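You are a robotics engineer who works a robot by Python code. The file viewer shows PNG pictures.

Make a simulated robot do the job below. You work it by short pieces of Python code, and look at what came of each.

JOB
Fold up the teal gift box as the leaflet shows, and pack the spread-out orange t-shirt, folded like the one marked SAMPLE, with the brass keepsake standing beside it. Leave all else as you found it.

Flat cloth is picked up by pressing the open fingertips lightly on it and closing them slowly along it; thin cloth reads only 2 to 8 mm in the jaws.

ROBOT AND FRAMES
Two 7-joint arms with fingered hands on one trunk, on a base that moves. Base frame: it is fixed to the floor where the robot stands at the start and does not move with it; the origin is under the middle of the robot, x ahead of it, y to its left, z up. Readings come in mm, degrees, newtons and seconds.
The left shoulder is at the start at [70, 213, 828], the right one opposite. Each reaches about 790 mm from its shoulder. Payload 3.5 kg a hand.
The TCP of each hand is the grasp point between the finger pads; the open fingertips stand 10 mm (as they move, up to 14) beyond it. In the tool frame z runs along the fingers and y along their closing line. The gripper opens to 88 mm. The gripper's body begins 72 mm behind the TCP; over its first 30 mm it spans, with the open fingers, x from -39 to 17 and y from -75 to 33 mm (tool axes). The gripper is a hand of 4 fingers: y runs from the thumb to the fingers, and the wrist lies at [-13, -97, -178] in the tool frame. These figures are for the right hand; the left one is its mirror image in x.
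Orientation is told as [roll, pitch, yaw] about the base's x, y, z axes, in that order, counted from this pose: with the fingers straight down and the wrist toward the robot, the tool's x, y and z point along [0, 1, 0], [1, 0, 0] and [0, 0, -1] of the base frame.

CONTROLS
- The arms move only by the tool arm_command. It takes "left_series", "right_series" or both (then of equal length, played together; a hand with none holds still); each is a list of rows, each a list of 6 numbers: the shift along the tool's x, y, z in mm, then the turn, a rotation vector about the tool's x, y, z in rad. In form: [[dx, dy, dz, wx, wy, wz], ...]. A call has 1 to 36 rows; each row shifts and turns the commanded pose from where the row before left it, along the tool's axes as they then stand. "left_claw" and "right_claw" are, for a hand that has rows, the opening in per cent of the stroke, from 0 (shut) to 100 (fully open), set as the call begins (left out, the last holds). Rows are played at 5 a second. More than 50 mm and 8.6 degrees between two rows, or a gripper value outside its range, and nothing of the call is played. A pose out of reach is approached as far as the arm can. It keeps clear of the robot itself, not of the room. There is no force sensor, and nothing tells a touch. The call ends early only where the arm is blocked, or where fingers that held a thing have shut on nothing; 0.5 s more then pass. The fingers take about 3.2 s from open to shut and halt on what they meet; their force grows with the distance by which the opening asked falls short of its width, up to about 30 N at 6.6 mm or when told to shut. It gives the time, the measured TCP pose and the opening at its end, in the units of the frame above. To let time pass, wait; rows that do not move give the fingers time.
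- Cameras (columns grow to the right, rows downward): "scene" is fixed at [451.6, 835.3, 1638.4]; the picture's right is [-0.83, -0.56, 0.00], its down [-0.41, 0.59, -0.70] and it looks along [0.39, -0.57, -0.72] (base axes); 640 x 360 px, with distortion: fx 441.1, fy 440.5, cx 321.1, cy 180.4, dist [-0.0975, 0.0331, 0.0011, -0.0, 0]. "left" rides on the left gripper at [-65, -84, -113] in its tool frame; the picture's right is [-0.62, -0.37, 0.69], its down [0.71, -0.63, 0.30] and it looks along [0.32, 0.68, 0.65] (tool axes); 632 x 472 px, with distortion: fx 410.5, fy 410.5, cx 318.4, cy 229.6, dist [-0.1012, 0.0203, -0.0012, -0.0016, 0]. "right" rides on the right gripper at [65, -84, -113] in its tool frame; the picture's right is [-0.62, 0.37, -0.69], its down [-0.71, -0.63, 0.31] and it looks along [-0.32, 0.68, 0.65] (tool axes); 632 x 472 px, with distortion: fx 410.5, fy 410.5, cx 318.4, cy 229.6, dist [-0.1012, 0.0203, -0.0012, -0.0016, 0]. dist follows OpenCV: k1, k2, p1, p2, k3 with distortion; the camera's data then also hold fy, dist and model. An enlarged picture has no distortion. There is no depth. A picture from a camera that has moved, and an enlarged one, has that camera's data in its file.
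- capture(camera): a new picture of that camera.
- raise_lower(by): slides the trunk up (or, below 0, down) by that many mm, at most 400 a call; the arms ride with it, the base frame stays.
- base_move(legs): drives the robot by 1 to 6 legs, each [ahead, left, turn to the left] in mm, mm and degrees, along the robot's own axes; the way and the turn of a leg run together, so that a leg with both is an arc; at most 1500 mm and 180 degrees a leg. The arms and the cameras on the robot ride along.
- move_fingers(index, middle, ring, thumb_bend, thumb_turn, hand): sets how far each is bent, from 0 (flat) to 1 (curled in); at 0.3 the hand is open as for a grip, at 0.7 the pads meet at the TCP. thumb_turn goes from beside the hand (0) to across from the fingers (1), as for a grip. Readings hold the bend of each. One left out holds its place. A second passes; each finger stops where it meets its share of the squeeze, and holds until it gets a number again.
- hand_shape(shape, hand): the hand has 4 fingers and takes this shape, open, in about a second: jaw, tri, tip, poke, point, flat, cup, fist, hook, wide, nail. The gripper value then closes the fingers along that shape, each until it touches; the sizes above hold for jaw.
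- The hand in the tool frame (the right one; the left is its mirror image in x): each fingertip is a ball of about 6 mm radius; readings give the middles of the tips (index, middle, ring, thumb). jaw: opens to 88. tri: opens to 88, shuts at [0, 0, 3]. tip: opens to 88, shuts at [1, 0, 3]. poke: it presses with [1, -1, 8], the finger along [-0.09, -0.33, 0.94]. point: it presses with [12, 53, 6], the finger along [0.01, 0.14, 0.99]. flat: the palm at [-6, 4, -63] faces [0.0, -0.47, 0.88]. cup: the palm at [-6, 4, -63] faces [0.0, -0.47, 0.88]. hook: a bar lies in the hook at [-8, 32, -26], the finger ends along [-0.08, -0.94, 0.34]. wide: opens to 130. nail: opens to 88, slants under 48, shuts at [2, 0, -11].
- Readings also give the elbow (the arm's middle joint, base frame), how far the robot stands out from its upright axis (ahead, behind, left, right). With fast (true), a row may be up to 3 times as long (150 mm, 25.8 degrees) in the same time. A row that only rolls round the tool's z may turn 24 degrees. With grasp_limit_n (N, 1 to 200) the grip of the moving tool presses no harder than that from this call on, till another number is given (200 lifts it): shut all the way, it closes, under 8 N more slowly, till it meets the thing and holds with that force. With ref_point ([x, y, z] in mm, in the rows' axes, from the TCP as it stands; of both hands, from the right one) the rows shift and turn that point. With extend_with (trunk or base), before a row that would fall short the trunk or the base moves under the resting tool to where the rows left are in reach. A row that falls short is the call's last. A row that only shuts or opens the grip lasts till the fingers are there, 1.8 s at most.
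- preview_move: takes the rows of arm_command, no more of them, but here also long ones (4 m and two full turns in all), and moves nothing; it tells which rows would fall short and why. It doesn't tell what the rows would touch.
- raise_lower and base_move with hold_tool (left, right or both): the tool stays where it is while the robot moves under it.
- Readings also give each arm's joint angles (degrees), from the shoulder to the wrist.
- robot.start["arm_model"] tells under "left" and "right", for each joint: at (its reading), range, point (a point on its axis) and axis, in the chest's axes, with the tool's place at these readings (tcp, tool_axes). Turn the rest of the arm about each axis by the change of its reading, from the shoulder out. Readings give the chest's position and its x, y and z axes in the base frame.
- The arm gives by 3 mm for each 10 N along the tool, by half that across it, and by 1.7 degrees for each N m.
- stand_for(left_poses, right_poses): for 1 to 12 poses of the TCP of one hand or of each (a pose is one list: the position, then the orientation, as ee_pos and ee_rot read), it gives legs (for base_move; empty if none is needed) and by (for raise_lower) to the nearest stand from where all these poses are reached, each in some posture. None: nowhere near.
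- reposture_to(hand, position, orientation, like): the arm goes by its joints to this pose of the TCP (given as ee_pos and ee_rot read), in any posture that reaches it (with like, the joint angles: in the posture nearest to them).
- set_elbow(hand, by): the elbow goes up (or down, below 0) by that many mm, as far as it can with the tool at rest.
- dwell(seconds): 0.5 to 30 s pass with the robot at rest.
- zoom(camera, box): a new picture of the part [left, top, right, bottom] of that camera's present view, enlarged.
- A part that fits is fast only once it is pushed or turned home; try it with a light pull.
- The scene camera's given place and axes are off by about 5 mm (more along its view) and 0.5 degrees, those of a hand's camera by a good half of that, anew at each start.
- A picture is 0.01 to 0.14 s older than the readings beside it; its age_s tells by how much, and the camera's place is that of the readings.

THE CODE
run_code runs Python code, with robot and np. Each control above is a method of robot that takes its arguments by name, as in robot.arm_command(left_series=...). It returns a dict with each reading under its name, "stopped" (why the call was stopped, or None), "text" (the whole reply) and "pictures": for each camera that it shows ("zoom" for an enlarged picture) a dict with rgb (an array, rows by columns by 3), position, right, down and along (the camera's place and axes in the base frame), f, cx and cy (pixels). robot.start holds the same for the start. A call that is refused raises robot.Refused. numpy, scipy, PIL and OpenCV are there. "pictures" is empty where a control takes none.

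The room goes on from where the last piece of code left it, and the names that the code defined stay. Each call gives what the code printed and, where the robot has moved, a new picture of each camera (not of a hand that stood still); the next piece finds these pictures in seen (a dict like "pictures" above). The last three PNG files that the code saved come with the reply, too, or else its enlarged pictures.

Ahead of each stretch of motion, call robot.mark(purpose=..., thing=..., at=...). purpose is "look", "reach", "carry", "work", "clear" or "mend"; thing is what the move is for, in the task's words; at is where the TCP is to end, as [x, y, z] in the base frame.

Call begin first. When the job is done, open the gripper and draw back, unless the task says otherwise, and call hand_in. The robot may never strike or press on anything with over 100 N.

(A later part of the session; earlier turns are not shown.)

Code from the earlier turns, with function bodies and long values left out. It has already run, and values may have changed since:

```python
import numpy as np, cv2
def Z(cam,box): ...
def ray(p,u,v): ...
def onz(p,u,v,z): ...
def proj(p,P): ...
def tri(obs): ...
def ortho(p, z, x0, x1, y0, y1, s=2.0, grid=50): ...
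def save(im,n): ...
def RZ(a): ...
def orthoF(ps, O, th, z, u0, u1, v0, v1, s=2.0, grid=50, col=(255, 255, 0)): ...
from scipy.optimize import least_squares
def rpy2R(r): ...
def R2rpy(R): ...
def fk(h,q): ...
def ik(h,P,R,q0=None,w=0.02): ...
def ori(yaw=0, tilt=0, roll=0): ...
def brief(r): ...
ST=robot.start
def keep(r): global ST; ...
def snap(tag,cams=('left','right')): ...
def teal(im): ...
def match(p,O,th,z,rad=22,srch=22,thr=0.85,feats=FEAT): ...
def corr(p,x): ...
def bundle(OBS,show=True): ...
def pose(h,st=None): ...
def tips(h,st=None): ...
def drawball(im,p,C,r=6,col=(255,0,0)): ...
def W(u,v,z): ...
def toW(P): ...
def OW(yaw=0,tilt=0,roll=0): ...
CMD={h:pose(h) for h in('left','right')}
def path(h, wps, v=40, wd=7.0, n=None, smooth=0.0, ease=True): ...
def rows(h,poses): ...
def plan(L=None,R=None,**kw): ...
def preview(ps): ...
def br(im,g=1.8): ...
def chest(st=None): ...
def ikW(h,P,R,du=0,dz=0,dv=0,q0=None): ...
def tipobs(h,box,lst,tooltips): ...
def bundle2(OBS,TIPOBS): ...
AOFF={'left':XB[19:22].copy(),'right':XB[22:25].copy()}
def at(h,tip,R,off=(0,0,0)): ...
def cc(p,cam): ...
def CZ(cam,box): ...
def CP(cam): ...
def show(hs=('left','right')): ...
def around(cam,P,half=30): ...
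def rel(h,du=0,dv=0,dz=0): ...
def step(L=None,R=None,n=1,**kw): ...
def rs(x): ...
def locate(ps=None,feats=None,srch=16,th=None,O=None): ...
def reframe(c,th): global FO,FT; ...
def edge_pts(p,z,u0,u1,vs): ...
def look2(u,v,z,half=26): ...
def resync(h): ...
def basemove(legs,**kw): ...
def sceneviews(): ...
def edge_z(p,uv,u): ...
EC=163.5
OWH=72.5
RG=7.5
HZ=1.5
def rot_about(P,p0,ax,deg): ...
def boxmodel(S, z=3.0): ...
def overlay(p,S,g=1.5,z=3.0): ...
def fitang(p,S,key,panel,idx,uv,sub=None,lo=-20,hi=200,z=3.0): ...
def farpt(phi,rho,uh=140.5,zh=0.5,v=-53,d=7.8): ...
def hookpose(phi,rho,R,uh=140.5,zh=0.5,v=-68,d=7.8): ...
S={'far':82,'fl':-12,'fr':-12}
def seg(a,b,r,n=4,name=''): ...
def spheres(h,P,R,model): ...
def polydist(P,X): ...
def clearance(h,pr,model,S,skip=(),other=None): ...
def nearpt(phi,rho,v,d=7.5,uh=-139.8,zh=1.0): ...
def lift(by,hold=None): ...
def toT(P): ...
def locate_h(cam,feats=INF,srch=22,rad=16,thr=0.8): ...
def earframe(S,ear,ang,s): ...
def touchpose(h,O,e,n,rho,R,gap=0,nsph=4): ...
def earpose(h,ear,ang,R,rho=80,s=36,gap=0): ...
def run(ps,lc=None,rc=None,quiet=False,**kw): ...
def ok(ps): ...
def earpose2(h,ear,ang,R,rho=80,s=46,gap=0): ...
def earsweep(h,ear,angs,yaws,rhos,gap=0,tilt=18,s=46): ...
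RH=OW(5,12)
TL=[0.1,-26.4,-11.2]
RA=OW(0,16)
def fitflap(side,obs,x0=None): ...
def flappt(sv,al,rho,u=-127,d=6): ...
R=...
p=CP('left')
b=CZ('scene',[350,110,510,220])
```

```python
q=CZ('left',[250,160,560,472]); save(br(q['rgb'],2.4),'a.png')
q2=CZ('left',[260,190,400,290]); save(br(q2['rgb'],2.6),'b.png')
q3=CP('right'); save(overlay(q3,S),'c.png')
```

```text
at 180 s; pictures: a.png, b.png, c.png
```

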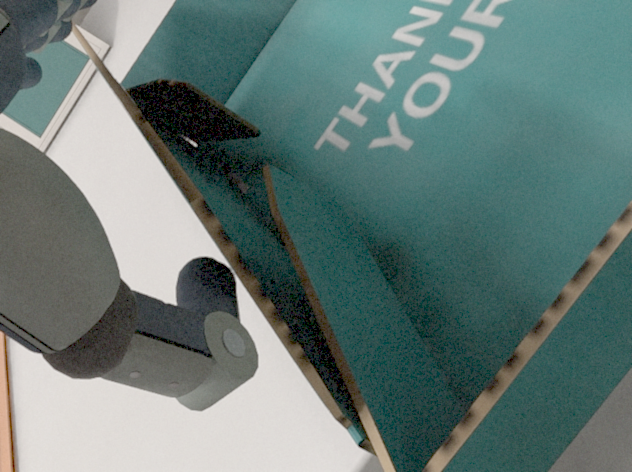

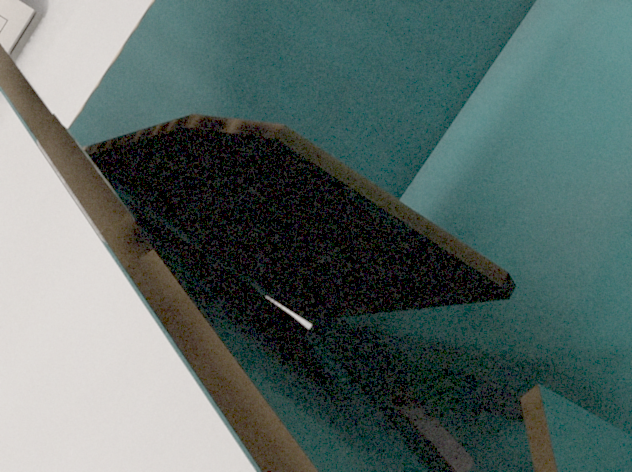

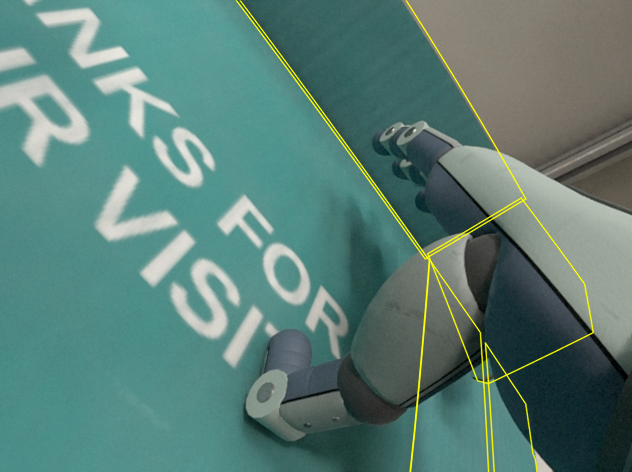

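```python
def fitS(keys,obs,z=1.5):
    def mk(x):
        T=dict(S)
        for k,v in zip(keys,x):
            if k in('L1','R1'): T[k[0]]=(v,)+tuple(T[k[0]][1:])
            elif k in('L2','R2'): T[k[0]]=(T[k[0]][0],v/2,v/2)
            else: T[k]=v
        return T
    x0=[S[k[0]][0] if k in('L1','R1') else (S[k[0]][1]+S[k[0]][2] if k in('L2','R2') else S[k]) for k in keys]
    def f(x):
        M=boxmodel(mk(x),z); return np.concatenate([(proj(p,W(*M[k][i]))[0]-np.array(uv))/p['f']*np.linalg.norm(W(*M[k][i])-p['position']) for p,k,i,uv in obs])
    s=least_squares(f,x0); print(dict(zip(keys,s.x.round(1))),'res mm',s.fun.round(1)); S.update(mk(s.x))
fitS(['far','fl'],[(q2,'fl',3,(283,133)),(q2,'fl',4,(192,121)),(q2,'fl',2,(508,281)),(b,'far',1,(167,108))])
fitS(['near','nl'],[(q,'nl',3,(267,167)),(q,'nl',4,(274,211)),(b,'near',1,(565,214))])
fitS(['L1','L2'],[(b,'Li',1,(216,18)),(b,'Lo',1,(170,107)),(b,'Lo',2,(543,209)),(q,'Li',1,(74,25))])
save(overlay(q,S,2.2),'a.png'); save(overlay(b,S),'b.png')
```

```text
{'far': np.float64(79.0), 'fl': np.float64(112.3)} res mm [ 0.3 -0.1 -0.5  0.4 -0.5 -0.5  1.  -0.6]
{'near': np.float64(77.2), 'nl': np.float64(110.7)} res mm [-0.5 -0.9 -0.3 -0.2 -1.2  1.9]
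{'L1': np.float64(86.7), 'L2': np.float64(41.0)} res mm [ -1.3   5.1   8.5   7.5  -0.6   5.7  -5.1 -14.1]
at 180 s; pictures: a.png, b.png
```

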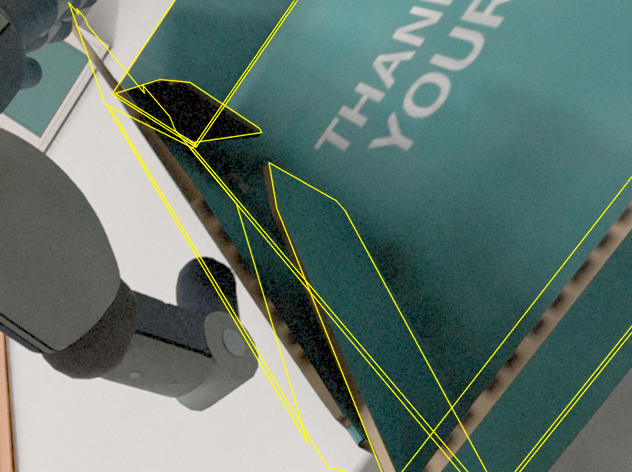

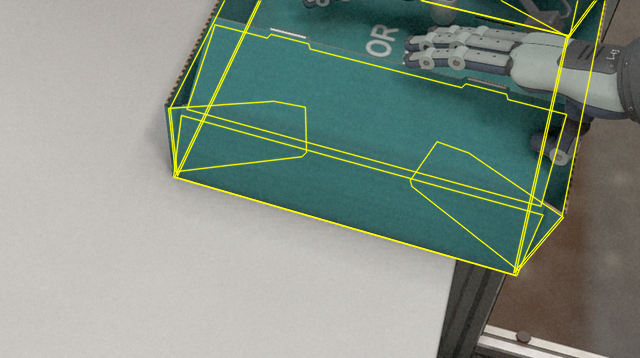

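```python
q4=CZ('left',[400,400,490,472]); save(br(q4['rgb'],2.2),'c.png')
fitS(['L1','L2'],[(b,'Li',1,(216,18)),(q,'Lo',2,(362,440)),(q,'Li',1,(74,25))])
b3=CZ('scene',[375,105,445,175]); save(overlay(q,S,2.2),'a.png'); save(overlay(b3,S,2.2),'b.png')
```

```text
{'L1': np.float64(91.0), 'L2': np.float64(32.2)} res mm [ -0.6   1.7  -7.3   4.1  -7.4 -16.8]
at 180 s; pictures: c.png, a.png, b.png
```

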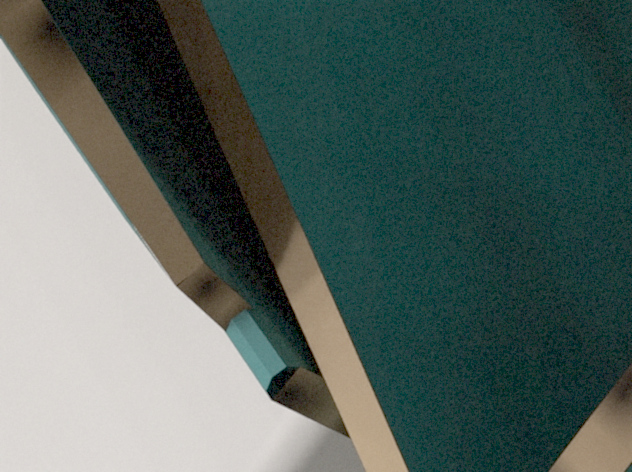

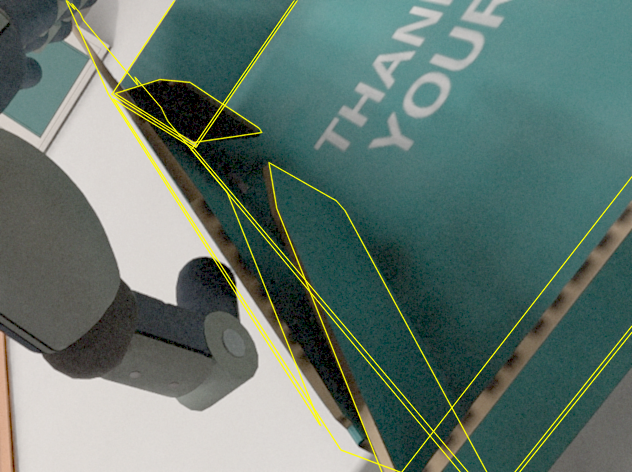

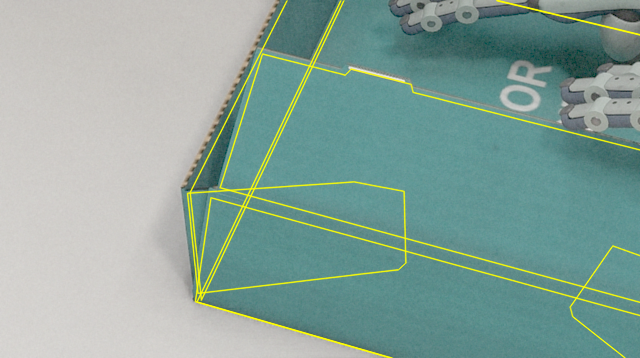

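```python
fitS(['L1','L2'],[(b3,'Li',1,(263,51)),(q4,'Lo',2,(280,385)),(q4,'Li',11,(205,280))])
save(overlay(q,S,2.2),'a.png'); save(overlay(b3,S,2.2),'b.png')
```

```text
{'L1': np.float64(95.8), 'L2': np.float64(21.1)} res mm [-0.5 -1.1 -2.4 -2.4 -3.4 -2.3]
at 180 s; pictures: a.png, b.png
```

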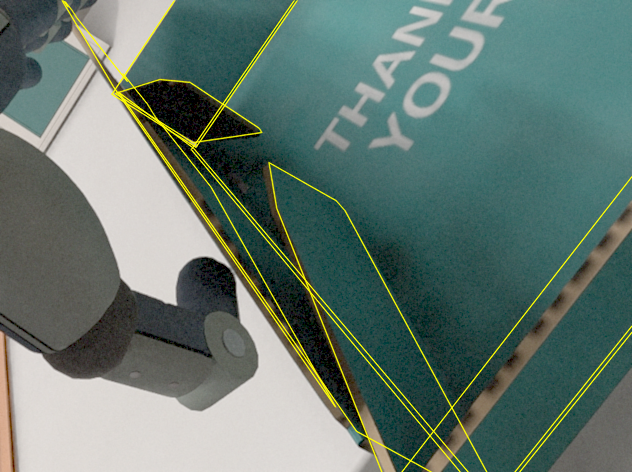

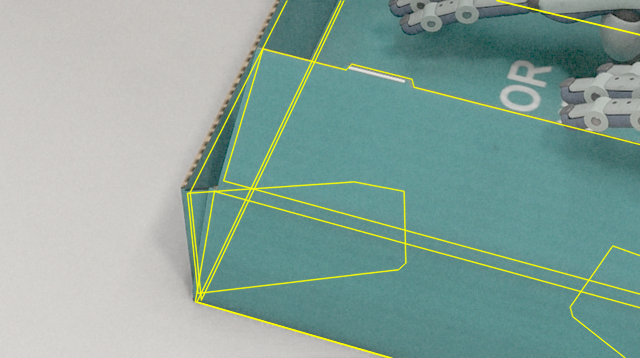

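```python
R=[CMD['left']]*14+[at('left',flappt(1,a,r,u=u),OW(y,17),TL) for a,r,y,u in[(98,122,-14,-126),(88,123,-10,-126),(76,124,-6,-127),(64,125,-3,-127),(53,127,0,-128),(44,131,0,-130),(40,136,0,-134)]]
if ok({'left':R}): run({'left':R})
S['L']=(50,6,6); S['nl']=S['fl']=88
p=CP('left'); save(overlay(p,S),'a.png'); b=CZ('scene',[350,110,510,220]); save(overlay(b,S),'b.png')
```

```text
t 184.6 chest z 1183.7 out [610.0, 260.0, 280.0, 300.0]
left tcp [-105.4  270.5   81.3] err [ 0.1 -1.4 -0.4] rot err [ 0.  -0.2  0.2] gap 93.4 q [110. -18.  24. 136.  80.  61.  78.]
   tips [[-33.6, 261.7, 124.5], [-24.7, 279.9, 122.5], [-33.7, 297.7, 124.6], [-134.6, 270.2, 83.1]] tool [[-9.0, 81.3, -20.0], [9.2, 89.3, -15.5], [27.0, 81.3, -20.1], [-0.2, -27.4, -10.3]]
at 185 s; pictures: scene, left, a.png, b.png
```

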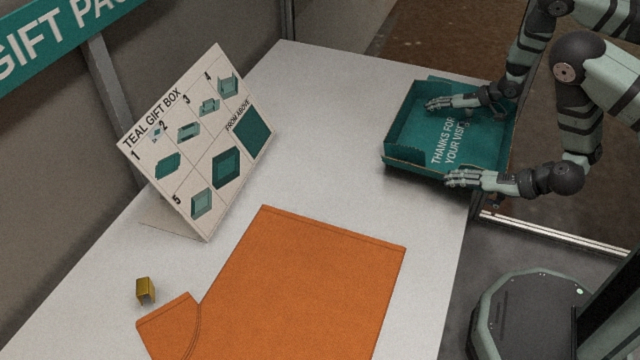

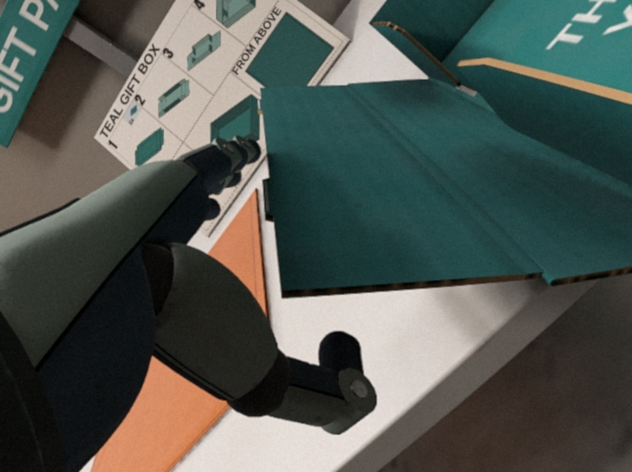

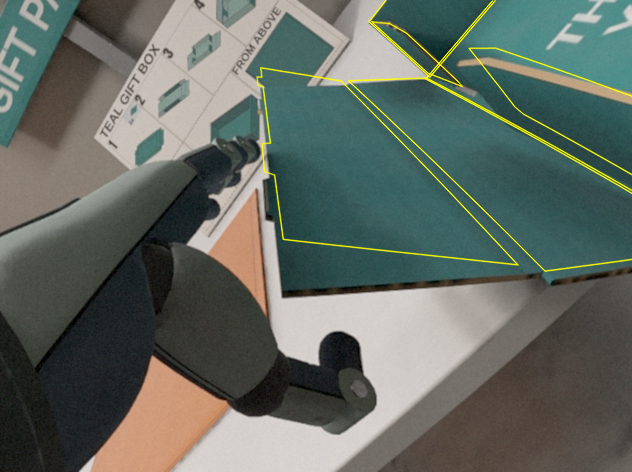

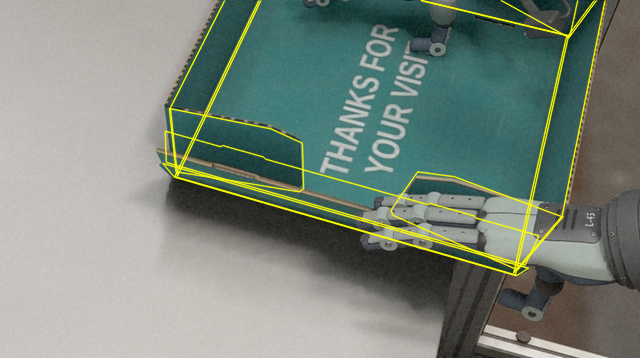

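```python
fitS(['L1','L2'],[(p,'Li',10,(283,293)),(p,'Lo',2,(551,282)),(p,'Li',1,(262,88))])
fitS(['near','nl'],[(p,'nl',3,(459,63)),(p,'nl',4,(490,63)),(b,'near',1,(565,214))])
S['far']=77; S['fl']=86
RA=OW(0,16); RHL=OW(-5,12); TT=[0.8,-27.0,-11.6]
N=24
lp=path('left',[at('left',(-150,292,90),RA,TL),at('left',(-150,285,150),RA,TL),at('left',(-60,150,158),RHL,TL),at('left',(-12,86,110),RHL,TL),at('left',(-12,86,14),RHL,TL),at('left',(-12,86,1.5),RHL,TL)],v=[15,25,40,35,25,4],smooth=0.5,n=N)
rp=path('right',[at('right',(-12,-90,104),RH,TT),at('right',(-100,-240,104),RA,TT),at('right',(-156,-296,50),RA,TT),at('right',(-156,-296,-10),RA,TT)],v=[30,40,30,12],smooth=0.5,n=N)
print(min(clearance('left',a,'thumb',S,other=('right',*b_,'thumb'),skip=[(n,k) for n in('tip','ip') for k in('base',)])[0] for a,b_ in list(zip(lp,rp))[1:-4]))
print(min(clearance('right',a,'thumb',S,skip=[(n,k) for n in('tip','ip') for k in('base',)])[0] for a in rp[2:]))
print(ok({'left':lp,'right':rp}))
```

```text
{'L1': np.float64(48.6), 'L2': np.float64(2.5)} res mm [-0.8 -0.5 -3.1 -0.9 -2.   0.5]
{'near': np.float64(77.6), 'nl': np.float64(85.1)} res mm [-0.2 -0.6 -2.1 -1.  -1.8  1.7]
(5.8, 'ip', 'table')
(12.8, 'ip', 'nr')
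left hand would fall short: row 5, 6 (row 5: joint 4, 5 at its end (1 is at the shoulder); short by 18.0 mm and 0.0 degrees; another posture of the arm reaches the last pose; with extend_with the robot looks for a place from which the rows are in reach)
left fingertips at the last pose, as now bent (base frame): [[761.0, -75.0, 831.0], [768.0, -55.0, 827.0], [757.0, -38.0, 830.0], [657.0, -76.0, 798.0]]
right fingertips at the last pose, as now bent (base frame): [[685.0, -455.0, 834.0], [697.0, -473.0, 832.0], [692.0, -492.0, 833.0], [588.0, -483.0, 796.0]]
False
at 185 s; pictures: scene
```

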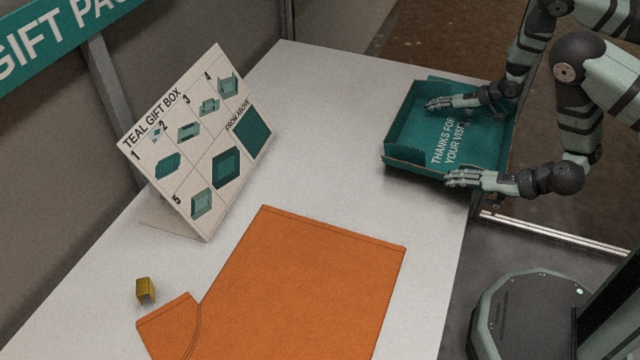

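```python
lp=path('left',[at('left',(-125,286,92),OW(-3,14),TL),at('left',(-70,282,152),RHL,TL),at('left',(-30,160,152),RHL,TL),at('left',(-12,86,100),RHL,TL),at('left',(-12,86,14),RHL,TL),at('left',(-12,86,1.5),RHL,TL)],v=[15,25,40,35,25,4],smooth=0.5,n=N)
cl=[clearance('left',a,'thumb',S,other=('right',*b_,'thumb'),skip=[(n,k) for n in('tip','ip') for k in('base',)])[0] for a,b_ in list(zip(lp,rp))]; print(cl[:16])
if min(cl[1:16])[0]>8 and ok({'left':lp,'right':rp}):
    robot.mark(purpose='reach',thing='right end wall of the teal gift box',at=rp[-1][0].tolist())
    run({'left':lp,'right':rp})
    p=CP('right'); save(overlay(p,S),'a.png'); save(overlay(CZ('scene',[345,60,545,240]),S),'b.png')
```

```text
[(2.1, 'fing', 'Li'), (6.6, 'fing', 'Li'), (15.0, 'fing', 'Li'), (15.2, 'ip', 'Li'), (15.5, 'tip', 'Li'), (21.8, 'ip', 'Li'), (23.7, 'ip', 'Li'), (31.2, 'ip', 'Li'), (50.9, 'ip', 'Li'), (64.9, 'ip', 'nl'), (60.1, 'ip', 'nl'), (57.0, 'ip', 'nl'), (60.2, 'ip', 'nl'), (65.6, 'fing', 'fl'), (62.1, 'fing', 'fl'), (54.4, 'fing', 'far')]
at 185 s; pictures: none, as the robot has not moved
```

```python
if ok({'left':lp,'right':rp}):
    robot.mark(purpose='reach',thing='right end wall of the teal gift box',at=rp[-1][0].tolist())
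    run({'left':lp,'right':rp})
    p=CP('right'); save(overlay(p,S),'a.png'); save(overlay(CZ('scene',[345,60,545,240]),S),'b.png')
    locate_h('left')
```

```text
t 190.1 chest z 1184.1 out [630.0, 260.0, 270.0, 540.0]
left tcp [16.3 81.   2.3] err [ 0.3 -2.4  6.3] rot err [0.1 0.4 0.3] gap 92.5 q [ 91. -11.  47.  81.  45.  41.  -4.]
   tips [[91.0, 65.8, 38.3], [100.5, 83.5, 36.9], [93.9, 101.7, 38.4], [-11.5, 83.0, 8.6]] tool [[-9.0, 81.3, -20.0], [9.4, 88.9, -17.0], [27.0, 81.3, -20.1], [-0.3, -26.1, -11.8]]
right tcp [-127.  -297.4  -14.3] err [-0.1 -0.6 -0.6] rot err [-0.  -0.1 -0.2] gap 92.5 q [105.  57. -25. 108. -64.  31. -79.]
   tips [[-55.5, -287.8, 28.3], [-46.1, -305.0, 26.6], [-54.4, -325.0, 26.4], [-155.3, -296.2, -9.9]] tool [[9.9, 80.4, -21.1], [-7.2, 89.1, -16.9], [-27.3, 81.1, -19.0], [1.1, -26.0, -12.1]]
left n 6 shift (-2.7-3.4j) turn 0.17 res 0.13
at 190 s; pictures: scene, right, left, a.png, b.png
```

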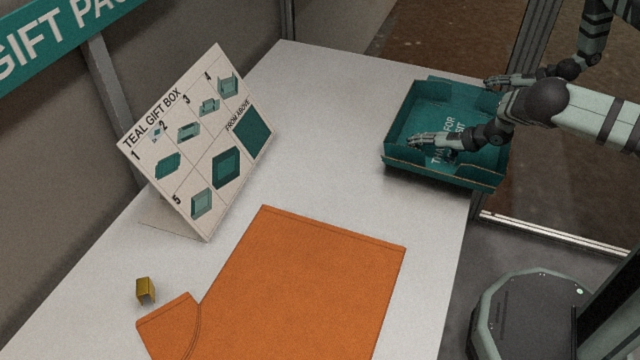

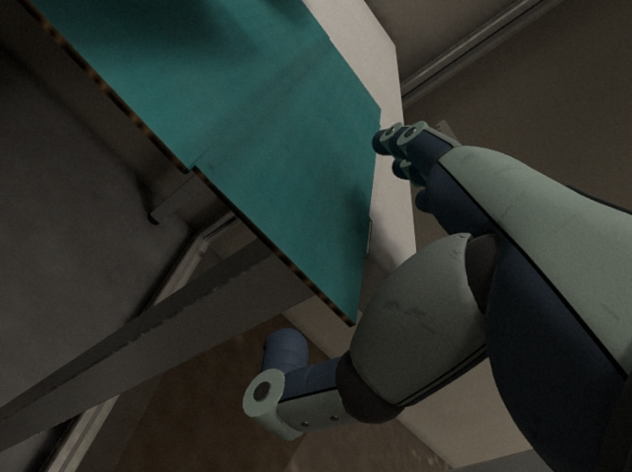

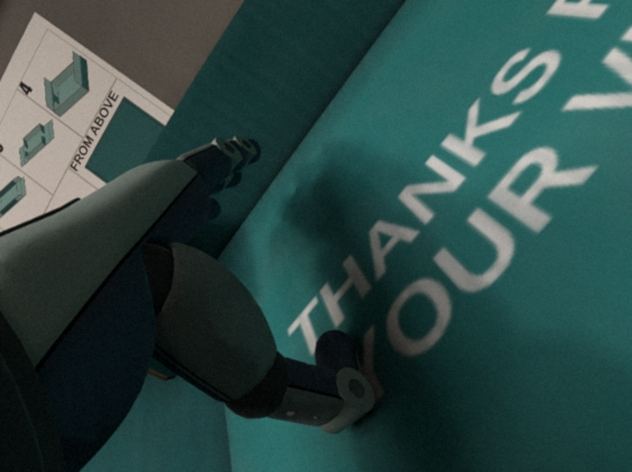

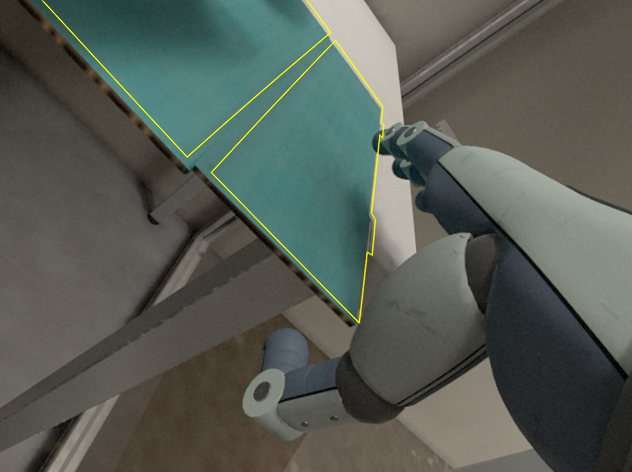

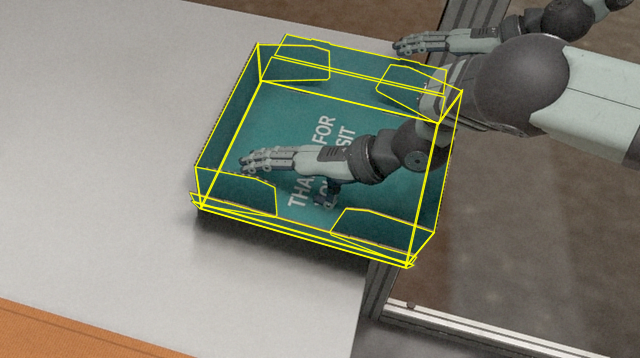

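```python
robot.mark(purpose='work',thing='right end wall of the teal gift box, raised',at=W(-100,-140,120).tolist())
R=[at('right',p_,RA,TT) for p_ in[(-149,-296,-10),(-138,-296,-10),(-130,-296,-9)]]
R+=[at('right',flappt(-1,a,r,u=u),OW(y,16.5),TT) for a,r,y,u in[(3,132,0,-129.5),(11,131.5,0,-129.5),(22,130.5,0,-129.5),(34,129,0,-129),(47,127,0,-129),(60,125,1,-129),(73,124,4,-129),(85,123.5,8,-128),(94,123,11,-128),(99,122.5,13,-128),(101,122,13,-128)]]
if ok({'right':R}):
    r=run({'right':R}); show(['left'])
    S['R']=(93,10,10); S['nr']=S['fr']=103
    p=CP('right'); save(overlay(p,S),'a.png'); b=CZ('scene',[400,40,530,130]); save(overlay(b,S),'b.png')
```

```text
t 193.2 chest z 1184.2 out [630.0, 260.0, 270.0, 460.0]
right tcp [ -99.6 -141.3  121. ] err [-0.2 -1.5  0.5] rot err [-0.  -0.4  0.1] gap 93.4 q [132.  33. -32. 141. -62.  36. -84.]
   tips [[-32.9, -115.5, 164.5], [-19.7, -130.0, 163.1], [-23.2, -151.4, 162.8], [-127.5, -150.3, 124.7]] tool [[9.9, 80.4, -21.1], [-7.2, 89.1, -16.9], [-27.3, 81.1, -19.0], [-2.4, -26.9, -12.0]]
left tcp [16.6 80.9  2.4] err [ 0.6 -2.6  6.4] rot err [0.1 0.3 0.3] gap 92.8 q [ 91. -11.  48.  81.  45.  41.  -4.]
   tips [[91.2, 65.6, 38.5], [100.7, 83.3, 37.1], [94.1, 101.5, 38.6], [-10.7, 84.8, 8.9]] tool [[-9.0, 81.3, -20.0], [9.4, 88.9, -17.0], [27.0, 81.3, -20.1], [1.7, -25.7, -11.9]]
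at 193 s; pictures: scene, right, a.png, b.png
```

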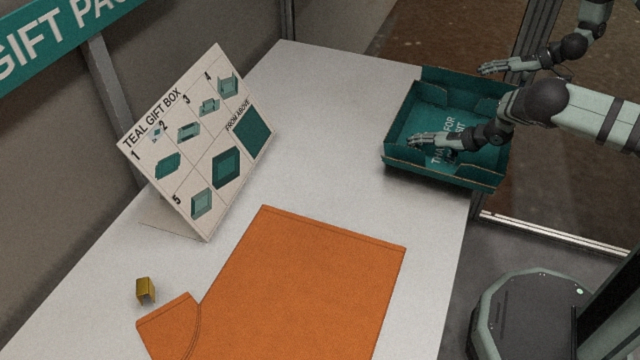

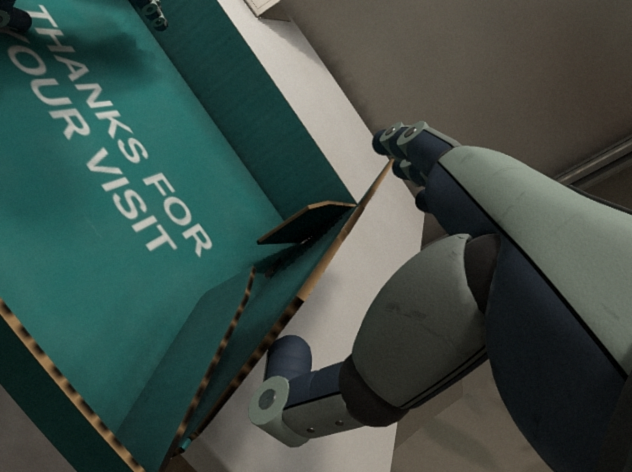

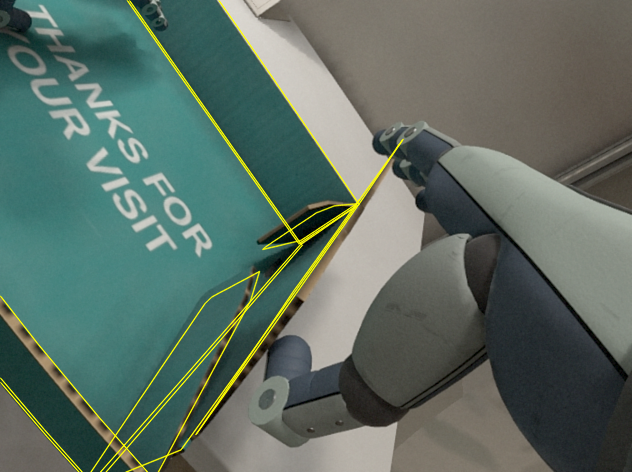

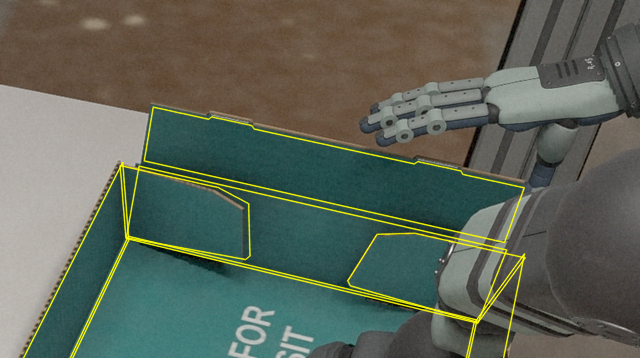

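```python
fitS(['R1','R2'],[(b,'Ri',1,(151,103)),(p,'Ro',2,(181,450)),(b,'Ri',10,(526,184))])
def Fpt(sv,t1,ps,r,u,d=7.5):
    a=np.radians(t1); m=np.radians(t1+ps/2); b_=np.radians(t1+ps)
    x=OWH*np.cos(a)+RG*np.cos(m)+r*np.cos(b_)+d*np.sin(b_); z=HZ+OWH*np.sin(a)+RG*np.sin(m)+r*np.sin(b_)-d*np.cos(b_)
    return np.array([u,sv*(EC+x),z])
print(toW(tips('right')[3]+AOFF['right']).round(1),[Fpt(-1,94,18,r,-128).round(1) for r in(42,46,50)])
robot.mark(purpose='work',thing='right inner wall of the teal gift box, rolled over',at=at('right',Fpt(-1,92,65,48,-120),OW(13,16),TT)[0].tolist())
R=[at('right',Fpt(-1,t,s_,r,u,6),OW(13,16),TT) for t,s_,r,u in[(93,25,44,-126),(92.5,36,45,-123),(92,48,46,-121),(92,58,47,-120),(92,63,47,-120)]]
if ok({'right':R}):
    r=run({'right':R}); show(['left'])
    S['R']=(93,30,30)
    p=CP('right'); save(overlay(p,S),'a.png'); b=CZ('scene',[400,50,530,140]); save(overlay(b,S),'b.png')
```

```text
{'R1': np.float64(94.1), 'R2': np.float64(17.0)} res mm [ 2.2  0.5 -0.1 -0.1 -1.   0.1]
[-127.5 -150.3  124.7] [array([-128. , -148. ,  122.9]), array([-128. , -146.5,  126.6]), array([-128. , -145. ,  130.3])]
t 194.6 chest z 1184.2 out [630.0, 260.0, 270.0, 440.0]
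right tcp [ -92.7 -111.8  103.5] err [-1.3 -0.8  1.7] rot err [-0.2 -0.1  0. ] gap 94.1 q [126.  30. -23. 140. -59.  44. -81.]
   tips [[-25.4, -85.9, 146.0], [-12.3, -100.4, 144.5], [-15.8, -121.9, 144.3], [-122.1, -120.1, 107.2]] tool [[9.9, 80.4, -21.1], [-7.2, 89.1, -16.9], [-27.3, 81.1, -19.0], [-1.5, -28.3, -12.0]]
left tcp [17.1 81.7  2.5] err [ 1.  -1.7  6.5] rot err [0.1 0.3 0.3] gap 92.5 q [ 91. -11.  47.  81.  45.  41.  -4.]
   tips [[91.6, 66.5, 38.6], [101.2, 84.1, 37.2], [94.6, 102.3, 38.7], [-10.3, 85.7, 9.0]] tool [[-9.0, 81.3, -20.0], [9.4, 88.9, -17.0], [27.0, 81.3, -20.1], [1.7, -25.7, -11.9]]
at 195 s; pictures: scene, right, a.png, b.png
```

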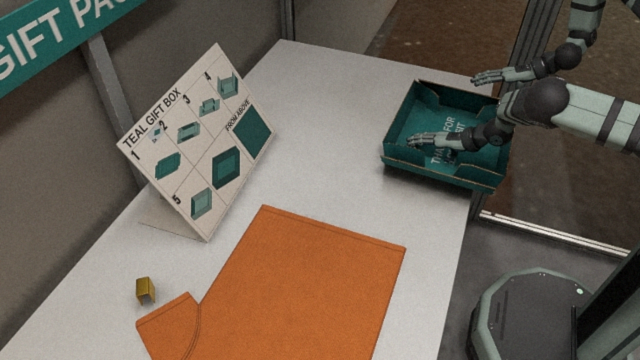

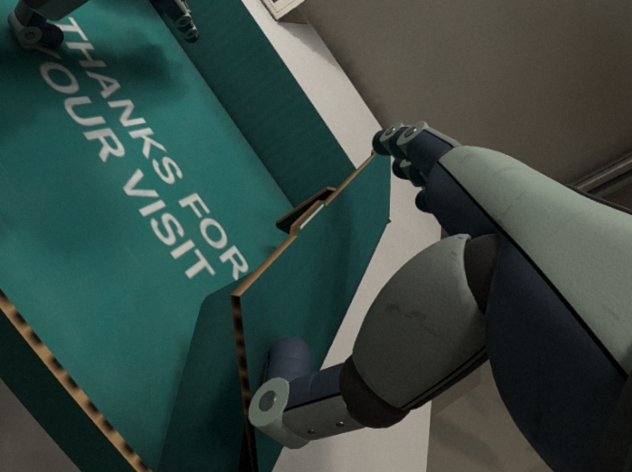

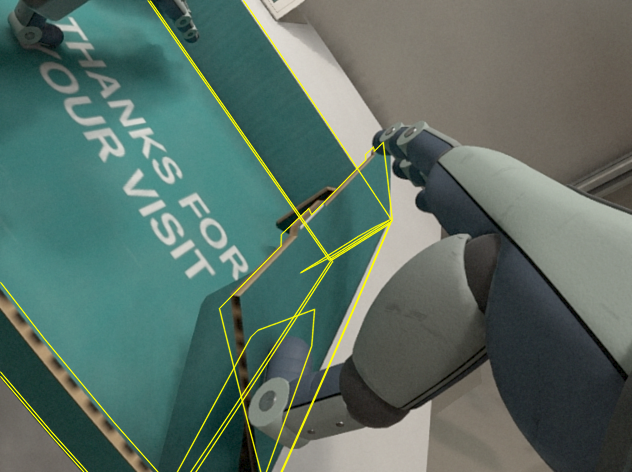

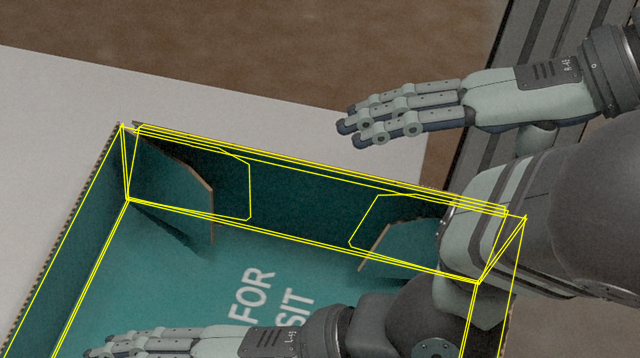

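```python
fitS(['R1','R2'],[(b,'Ri',1,(134,122)),(p,'Ri',10,(236,295))])
S['fr']=125; S['nr']=125
fitS(['far','fr'],[(b,'fr',3,(212,189)),(b,'fr',2,(212,241)),(b,'far',2,(121,123))])
fitS(['near','nr'],[(b,'nr',3,(388,224)),(b,'nr',2,(360,267)),(b,'near',2,(526,216))])
b2=CZ('scene',[410,70,470,110]); save(overlay(b2,S,2.2),'b.png'); save(br(b2['rgb'],2.4),'c.png'); save(overlay(p,S),'a.png')
```

```text
{'R1': np.float64(97.5), 'R2': np.float64(48.7)} res mm [ 0.5  0.7  0.6 -0.2]
{'far': np.float64(76.2), 'fr': np.float64(127.2)} res mm [-0.8  0.6  1.7  1.2 -1.4 -0.3]
{'near': np.float64(76.9), 'nr': np.float64(121.0)} res mm [ 0.2 -0.9 -2.   1.7  2.2 -0.2]
at 195 s; pictures: b.png, c.png, a.png
```

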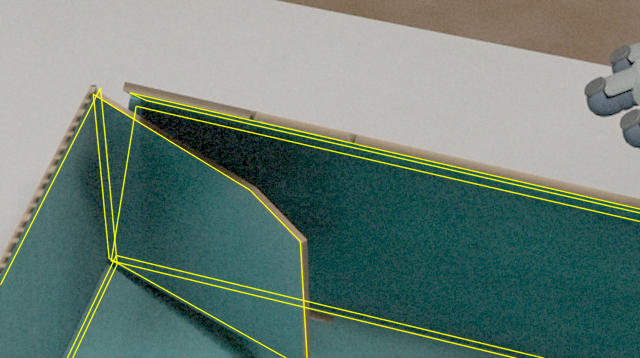

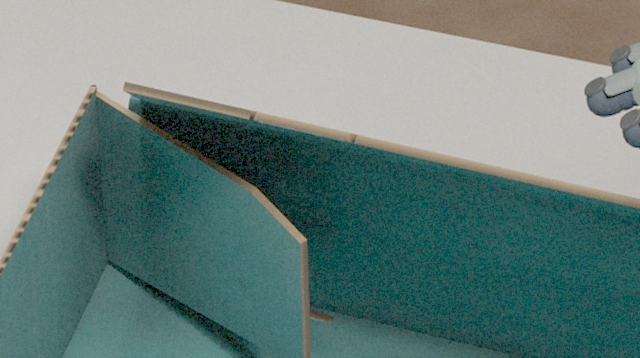

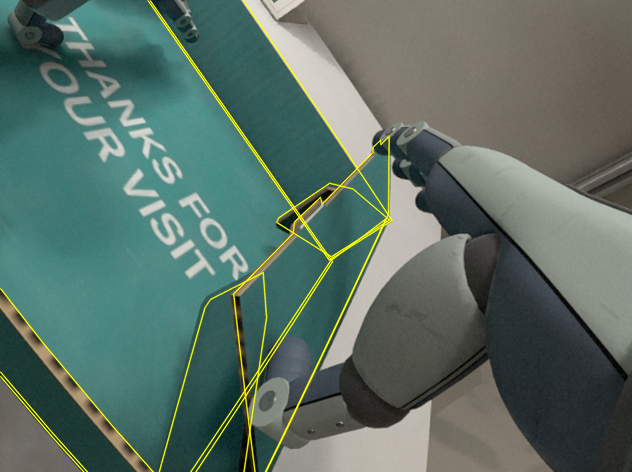

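```python
R=[at('right',Fpt(-1,t,s_,r,-121,5.0),OW(y,15),TT) for t,s_,r,y in[(94,55,40,11),(91,62,39.5,8),(89.5,69,39,4),(89,74,38.5,0),(89,76,38.5,0)]]
if ok({'right':R}):
    r=run({'right':R}); show(['left'])
    S['R']=(90,37,37); S['fr']=S['nr']=100
    p=CP('right'); save(overlay(p,S),'a.png'); b=CZ('scene',[400,50,530,140]); save(overlay(b,S),'b.png')
```

```text
t 196.2 chest z 1184.3 out [630.0, 260.0, 270.0, 420.0]
right tcp [ -92.8 -124.6   93.7] err [-0.9  0.6  3.1] rot err [ 0.2 -0.1  0. ] gap 91.8 q [124.  26. -20. 141. -54.  58. -66.]
   tips [[-20.7, -114.8, 135.0], [-11.2, -131.9, 133.2], [-19.4, -152.0, 133.1], [-120.4, -124.4, 99.2]] tool [[9.9, 80.4, -21.1], [-7.2, 89.1, -16.9], [-27.3, 81.1, -19.0], [0.2, -25.2, -12.5]]
left tcp [17.1 81.8  2.5] err [ 1.1 -1.6  6.5] rot err [0.1 0.2 0.3] gap 92.5 q [ 91. -11.  47.  81.  45.  41.  -4.]
   tips [[91.6, 66.6, 38.7], [101.1, 84.3, 37.4], [94.5, 102.5, 38.9], [-10.3, 85.8, 8.9]] tool [[-9.0, 81.3, -20.0], [9.4, 88.9, -17.0], [27.0, 81.3, -20.1], [1.7, -25.7, -11.9]]
at 196 s; pictures: scene, right, a.png, b.png
```

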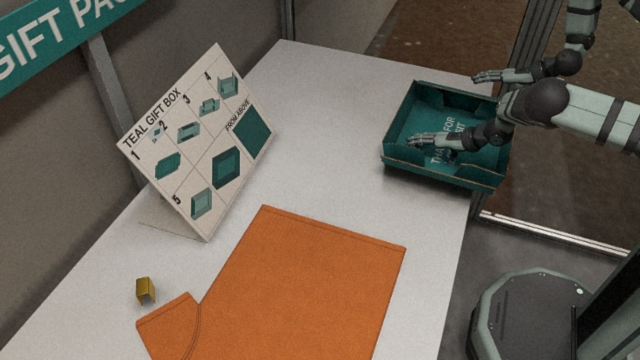

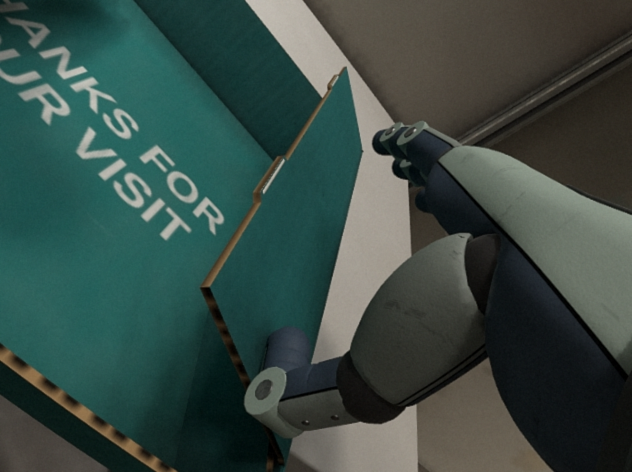

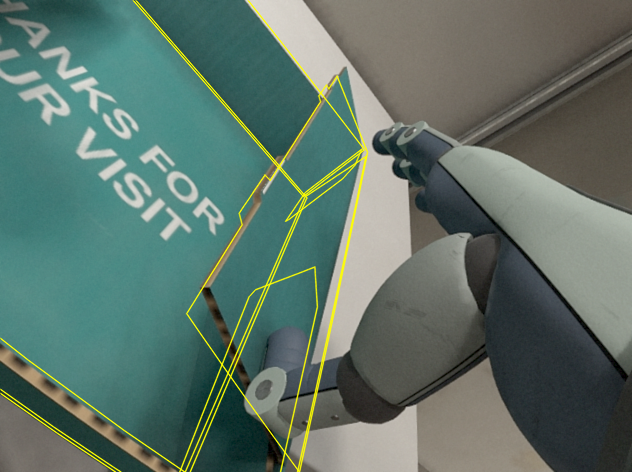

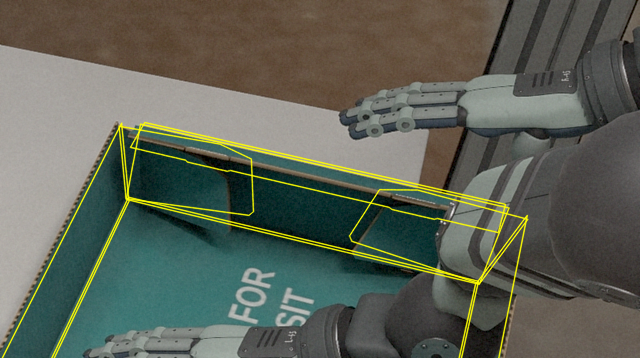

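```python
b2=CZ('scene',[410,70,480,120]); save(br(b2['rgb'],2.6),'c.png')
fitS(['R1','R2'],[(b,'Ri',1,(129,135)),(p,'Ri',10,(206,287)),(p,'Ri',1,(345,68))])
S['fr']=112; S['nr']=108
fitS(['far','fr'],[(b,'fr',2,(229,230)),(b,'far',2,(121,123))])
fitS(['near','nr'],[(b,'nr',2,(354,252)),(b,'near',2,(526,216))])
save(overlay(b2,S,2.4),'b.png'); save(overlay(p,S),'a.png')
```

```text
{'R1': np.float64(94.3), 'R2': np.float64(62.1)} res mm [ 2.1  1.3  0.2  1.6  0.4 -1.6]
{'far': np.float64(75.9), 'fr': np.float64(118.1)} res mm [ 1.1  1.5 -1.9 -0.3]
{'near': np.float64(76.9), 'nr': np.float64(111.4)} res mm [-2.   0.5  2.2 -0.2]
at 196 s; pictures: c.png, b.png, a.png
```

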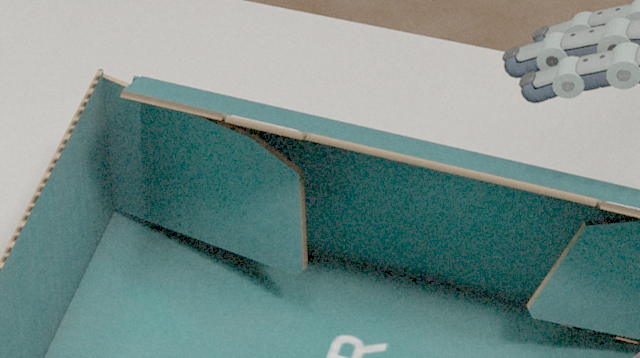

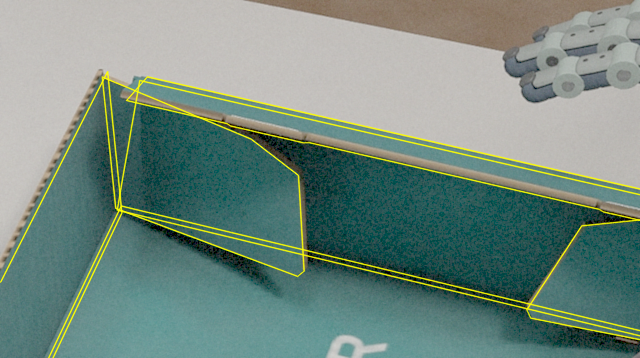

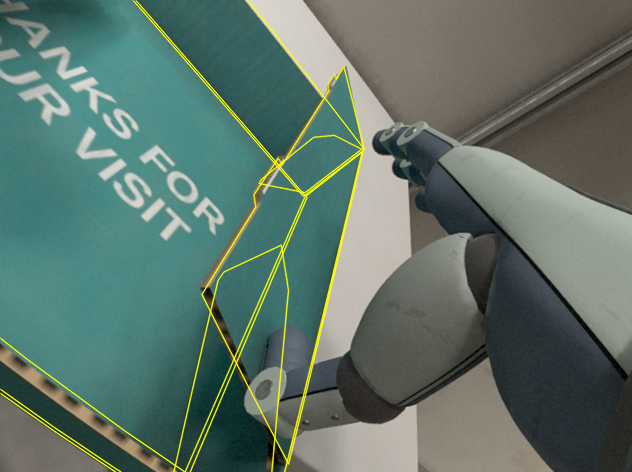

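```python
TT=[0.4,-26.0,-12.2]
wp=[at('right',(-120,-163.5+x,z),OW(y,t),TT) for x,z,y,t in[(39,95,-20,13),(40,91,-45,10),(41,87,-68,7),(42,84,-80,5)]]
R=path('right',wp,v=6,wd=7.5)
T={**S,'R':(92,42,42),'far':82,'near':82,'fr':110,'nr':108}
print(len(R)); print([clearance('right',pr,'thumb',T,skip=[(n,'Ri') for n in('tip','ip')],other=('left',*pose('left'),'thumb'))[0] for pr in R])
end=at('right',(-120,-163.5+15,40),OW(-80,0),TT)
print(clearance('right',end,'thumb',{**T,'R':(90,90,90),'far':87,'near':87,'fr':90,'nr':90},other=('left',*pose('left'),'thumb')))
print(ok({'right':R+path('right',wp+[end],v=10)[-6:]}), ikW('right',*R[-1])[:3])
```

```text
13
[(14.2, 'thumb', 'Ri'), (14.1, 'thumb', 'Ri'), (13.7, 'thumb', 'Ri'), (13.1, 'thumb', 'Ri'), (11.9, 'thumb', 'Ri'), (10.8, 'thumb', 'Ri'), (9.8, 'thumb', 'Ri'), (8.7, 'thumb', 'Ri'), (7.8, 'thumb', 'Ri'), (6.8, 'thumb', 'Ri'), (5.6, 'thumb', 'Ri'), (4.5, 'thumb', 'Ri'), (3.9, 'thumb', 'Ri')]
[(1.7, 'tip', 'Ri'), (5.7, 'tip', 'nr'), (9.0, 'ip', 'Ri')]
right hand would fall short: row 3 (row 3: the arm can't take that pose from this posture; short by 3.0 mm and 6.0 degrees; another posture of the arm reaches the last pose; with extend_with the robot looks for a place from which the rows are in reach)
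right fingertips at the last pose, as now bent (base frame): [[642.0, -428.0, 854.0], [627.0, -443.0, 850.0], [607.0, -442.0, 853.0], [596.0, -332.0, 845.0]]
False (array([124., -11.,   9., 124.,  43.,  -4.,  96.]), np.float64(0.0), array([-185.,  -11.,  522.]))
at 196 s; pictures: scene
```

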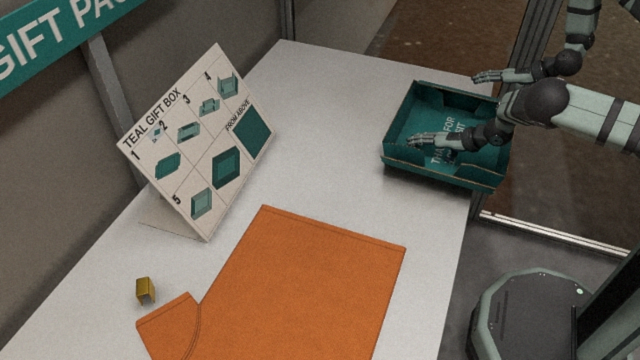

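```python
r=keep(robot.raise_lower(by=55,hold_tool='both')); print(r['stopped'],r['chest position']); show()
R=path('right',wp,v=6,wd=7.0)
print(ok({'right':R+path('right',wp+[end],v=10)[-6:]}))
p=CP('right'); save(overlay(p,S),'a.png')
```

```text
None [156.8, -130.5, 1239.7]
left tcp [17.2 81.6  2.5] err [ 1.1 -1.9  6.5] rot err [0.1 0.2 0.4] gap 92.8 q [ 83. -15.  40.  71.  37.  41.  -7.]
   tips [[91.7, 66.5, 38.7], [101.2, 84.2, 37.4], [94.6, 102.4, 38.9], [-10.2, 85.5, 8.9]] tool [[-9.0, 81.3, -20.0], [9.4, 88.9, -17.0], [27.0, 81.3, -20.1], [1.7, -25.7, -11.9]]
right tcp [ -92.7 -124.5   92.8] err [-0.7  0.7  2.2] rot err [ 0.2 -0.1  0. ] gap 91.8 q [108.  31. -13. 132. -63.  61. -77.]
   tips [[-20.5, -114.7, 134.1], [-11.0, -131.8, 132.3], [-19.3, -151.9, 132.2], [-120.2, -124.3, 98.3]] tool [[9.9, 80.4, -21.1], [-7.2, 89.1, -16.9], [-27.3, 81.1, -19.0], [0.2, -25.2, -12.5]]
right hand would fall short: row 12, 13 (row 12: joint 6 at its end (1 is at the shoulder); short by 3.0 mm and 6.0 degrees; another posture of the arm reaches the last pose; with extend_with the robot looks for a place from which the rows are in reach)
right fingertips at the last pose, as now bent (base frame): [[642.0, -428.0, 854.0], [627.0, -443.0, 850.0], [607.0, -442.0, 853.0], [595.0, -333.0, 845.0]]
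False
at 198 s; pictures: scene, a.png
```

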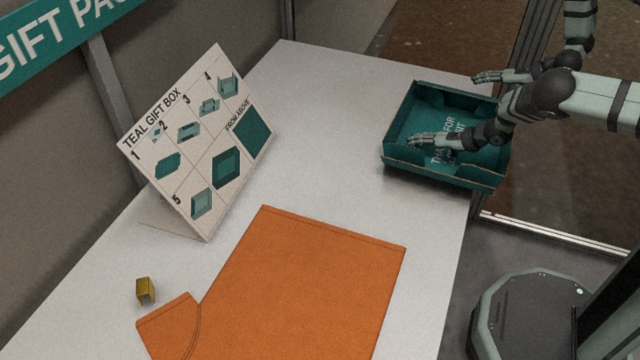

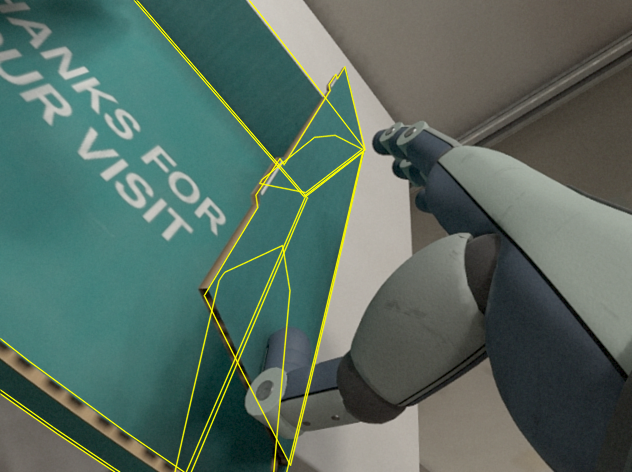

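```python
for tl in ((10,5,0,-2),(8,0,-6,-8),(13,10,7,5)):
  for ye in (-80,-72):
    wp=[at('right',(-120,-163.5+x,z),OW(y,t),TT) for x,z,y,t in zip((39,40,41,42),(95,91,87,84),(-20,-42,-62,ye),tl)]
    end=at('right',(-120,-163.5+15,40),OW(ye,tl[-1]),TT)
    R=path('right',wp,v=6,wd=6.0); Rall=R+[(R[-1][0]+(end[0]-R[-1][0])*k/5,end[1]) for k in range(1,6)]
    r=robot.preview_move(right_series=rows('right',Rall)); print(tl,ye,len(R),r['text'].split('\n')[0][:150])
q=ST['right_joint angles']
for pr in R[::3]:
    q,e,el,wr=ikW('right',*pr,q0=q); print(q,e,el)
```

```text
(10, 5, 0, -2) -80 16 every row is in reach
(10, 5, 0, -2) -72 14 every row is in reach
(8, 0, -6, -8) -80 16 every row is in reach
(8, 0, -6, -8) -72 15 every row is in reach
(13, 10, 7, 5) -80 15 right hand would fall short: row 13, 14 (row 13: joint 6 at its end (1 is at the shoulder); short by 3.0 mm and 5.0 degrees; another posture of the ar
(13, 10, 7, 5) -72 14 right hand would fall short: row 13 (row 13: joint 6 at its end (1 is at the shoulder); short by 3.0 mm and 5.0 degrees; another posture of the arm re
[108.  30. -11. 132. -56.  63. -70.] 0.0 [-182. -228.  491.]
[ 59.  70.  68. 133. -33.  77. -98.] 0.4 [-321. -347.  363.]
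[ 55.  63.  73. 130. -41.  95. -96.] 0.0 [-298. -328.  340.]
[ 53.  56.  78. 125. -48. 110. -92.] 0.0 [-280. -308.  321.]
[  9.  44. 144. 122.  -0. 113. -73.] 17.8 [-370. -274.  219.]
at 198 s; pictures: scene
```

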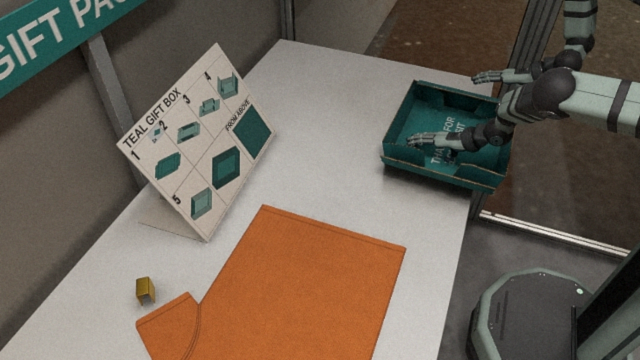

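```python
wp=[at('right',(-120,-163.5+x,z),OW(y,t),TT) for x,z,y,t in zip((39,40,41,42),(94,90,86,83),(-20,-42,-62,-80),(9,3,-2,-4))]
R=path('right',wp,v=6,wd=6.0)
if ok({'right':R}):
    r=run({'right':R}); show(['left']); print(toT(ST['right_elbow']).round())
    S['R']=(92,44,44)
    p=CP('right'); save(overlay(p,S),'a.png'); b=CZ('scene',[400,50,530,140]); save(overlay(b,S,2),'b.png')
```

```text
t 201.7 chest z 1239.4 out [630.0, 260.0, 280.0, 390.0]
right tcp [-117.4 -146.3   72.9] err [-1.3 -0.1  3.9] rot err [ 0.5 -0.1  0.2] gap 91.8 q [109.  20.  30. 118.  67.  11.  82.]
   tips [[-93.3, -225.1, 87.6], [-108.6, -236.3, 82.7], [-129.8, -232.2, 85.4], [-123.0, -122.2, 86.8]] tool [[9.9, 80.4, -21.1], [-7.2, 89.1, -16.9], [-27.3, 81.1, -19.0], [-1.2, -25.7, -11.9]]
left tcp [17.1 81.7  2.5] err [ 1.  -1.7  6.5] rot err [0.1 0.2 0.3] gap 92.5 q [ 83. -15.  40.  71.  37.  41.  -7.]
   tips [[91.6, 66.5, 38.7], [101.1, 84.2, 37.4], [94.5, 102.4, 38.9], [-9.7, 85.2, 9.1]] tool [[-9.0, 81.3, -20.0], [9.4, 88.9, -17.0], [27.0, 81.3, -20.1], [1.3, -25.1, -12.0]]
[-350. -150.  506.]
at 202 s; pictures: scene, right, a.png, b.png
```

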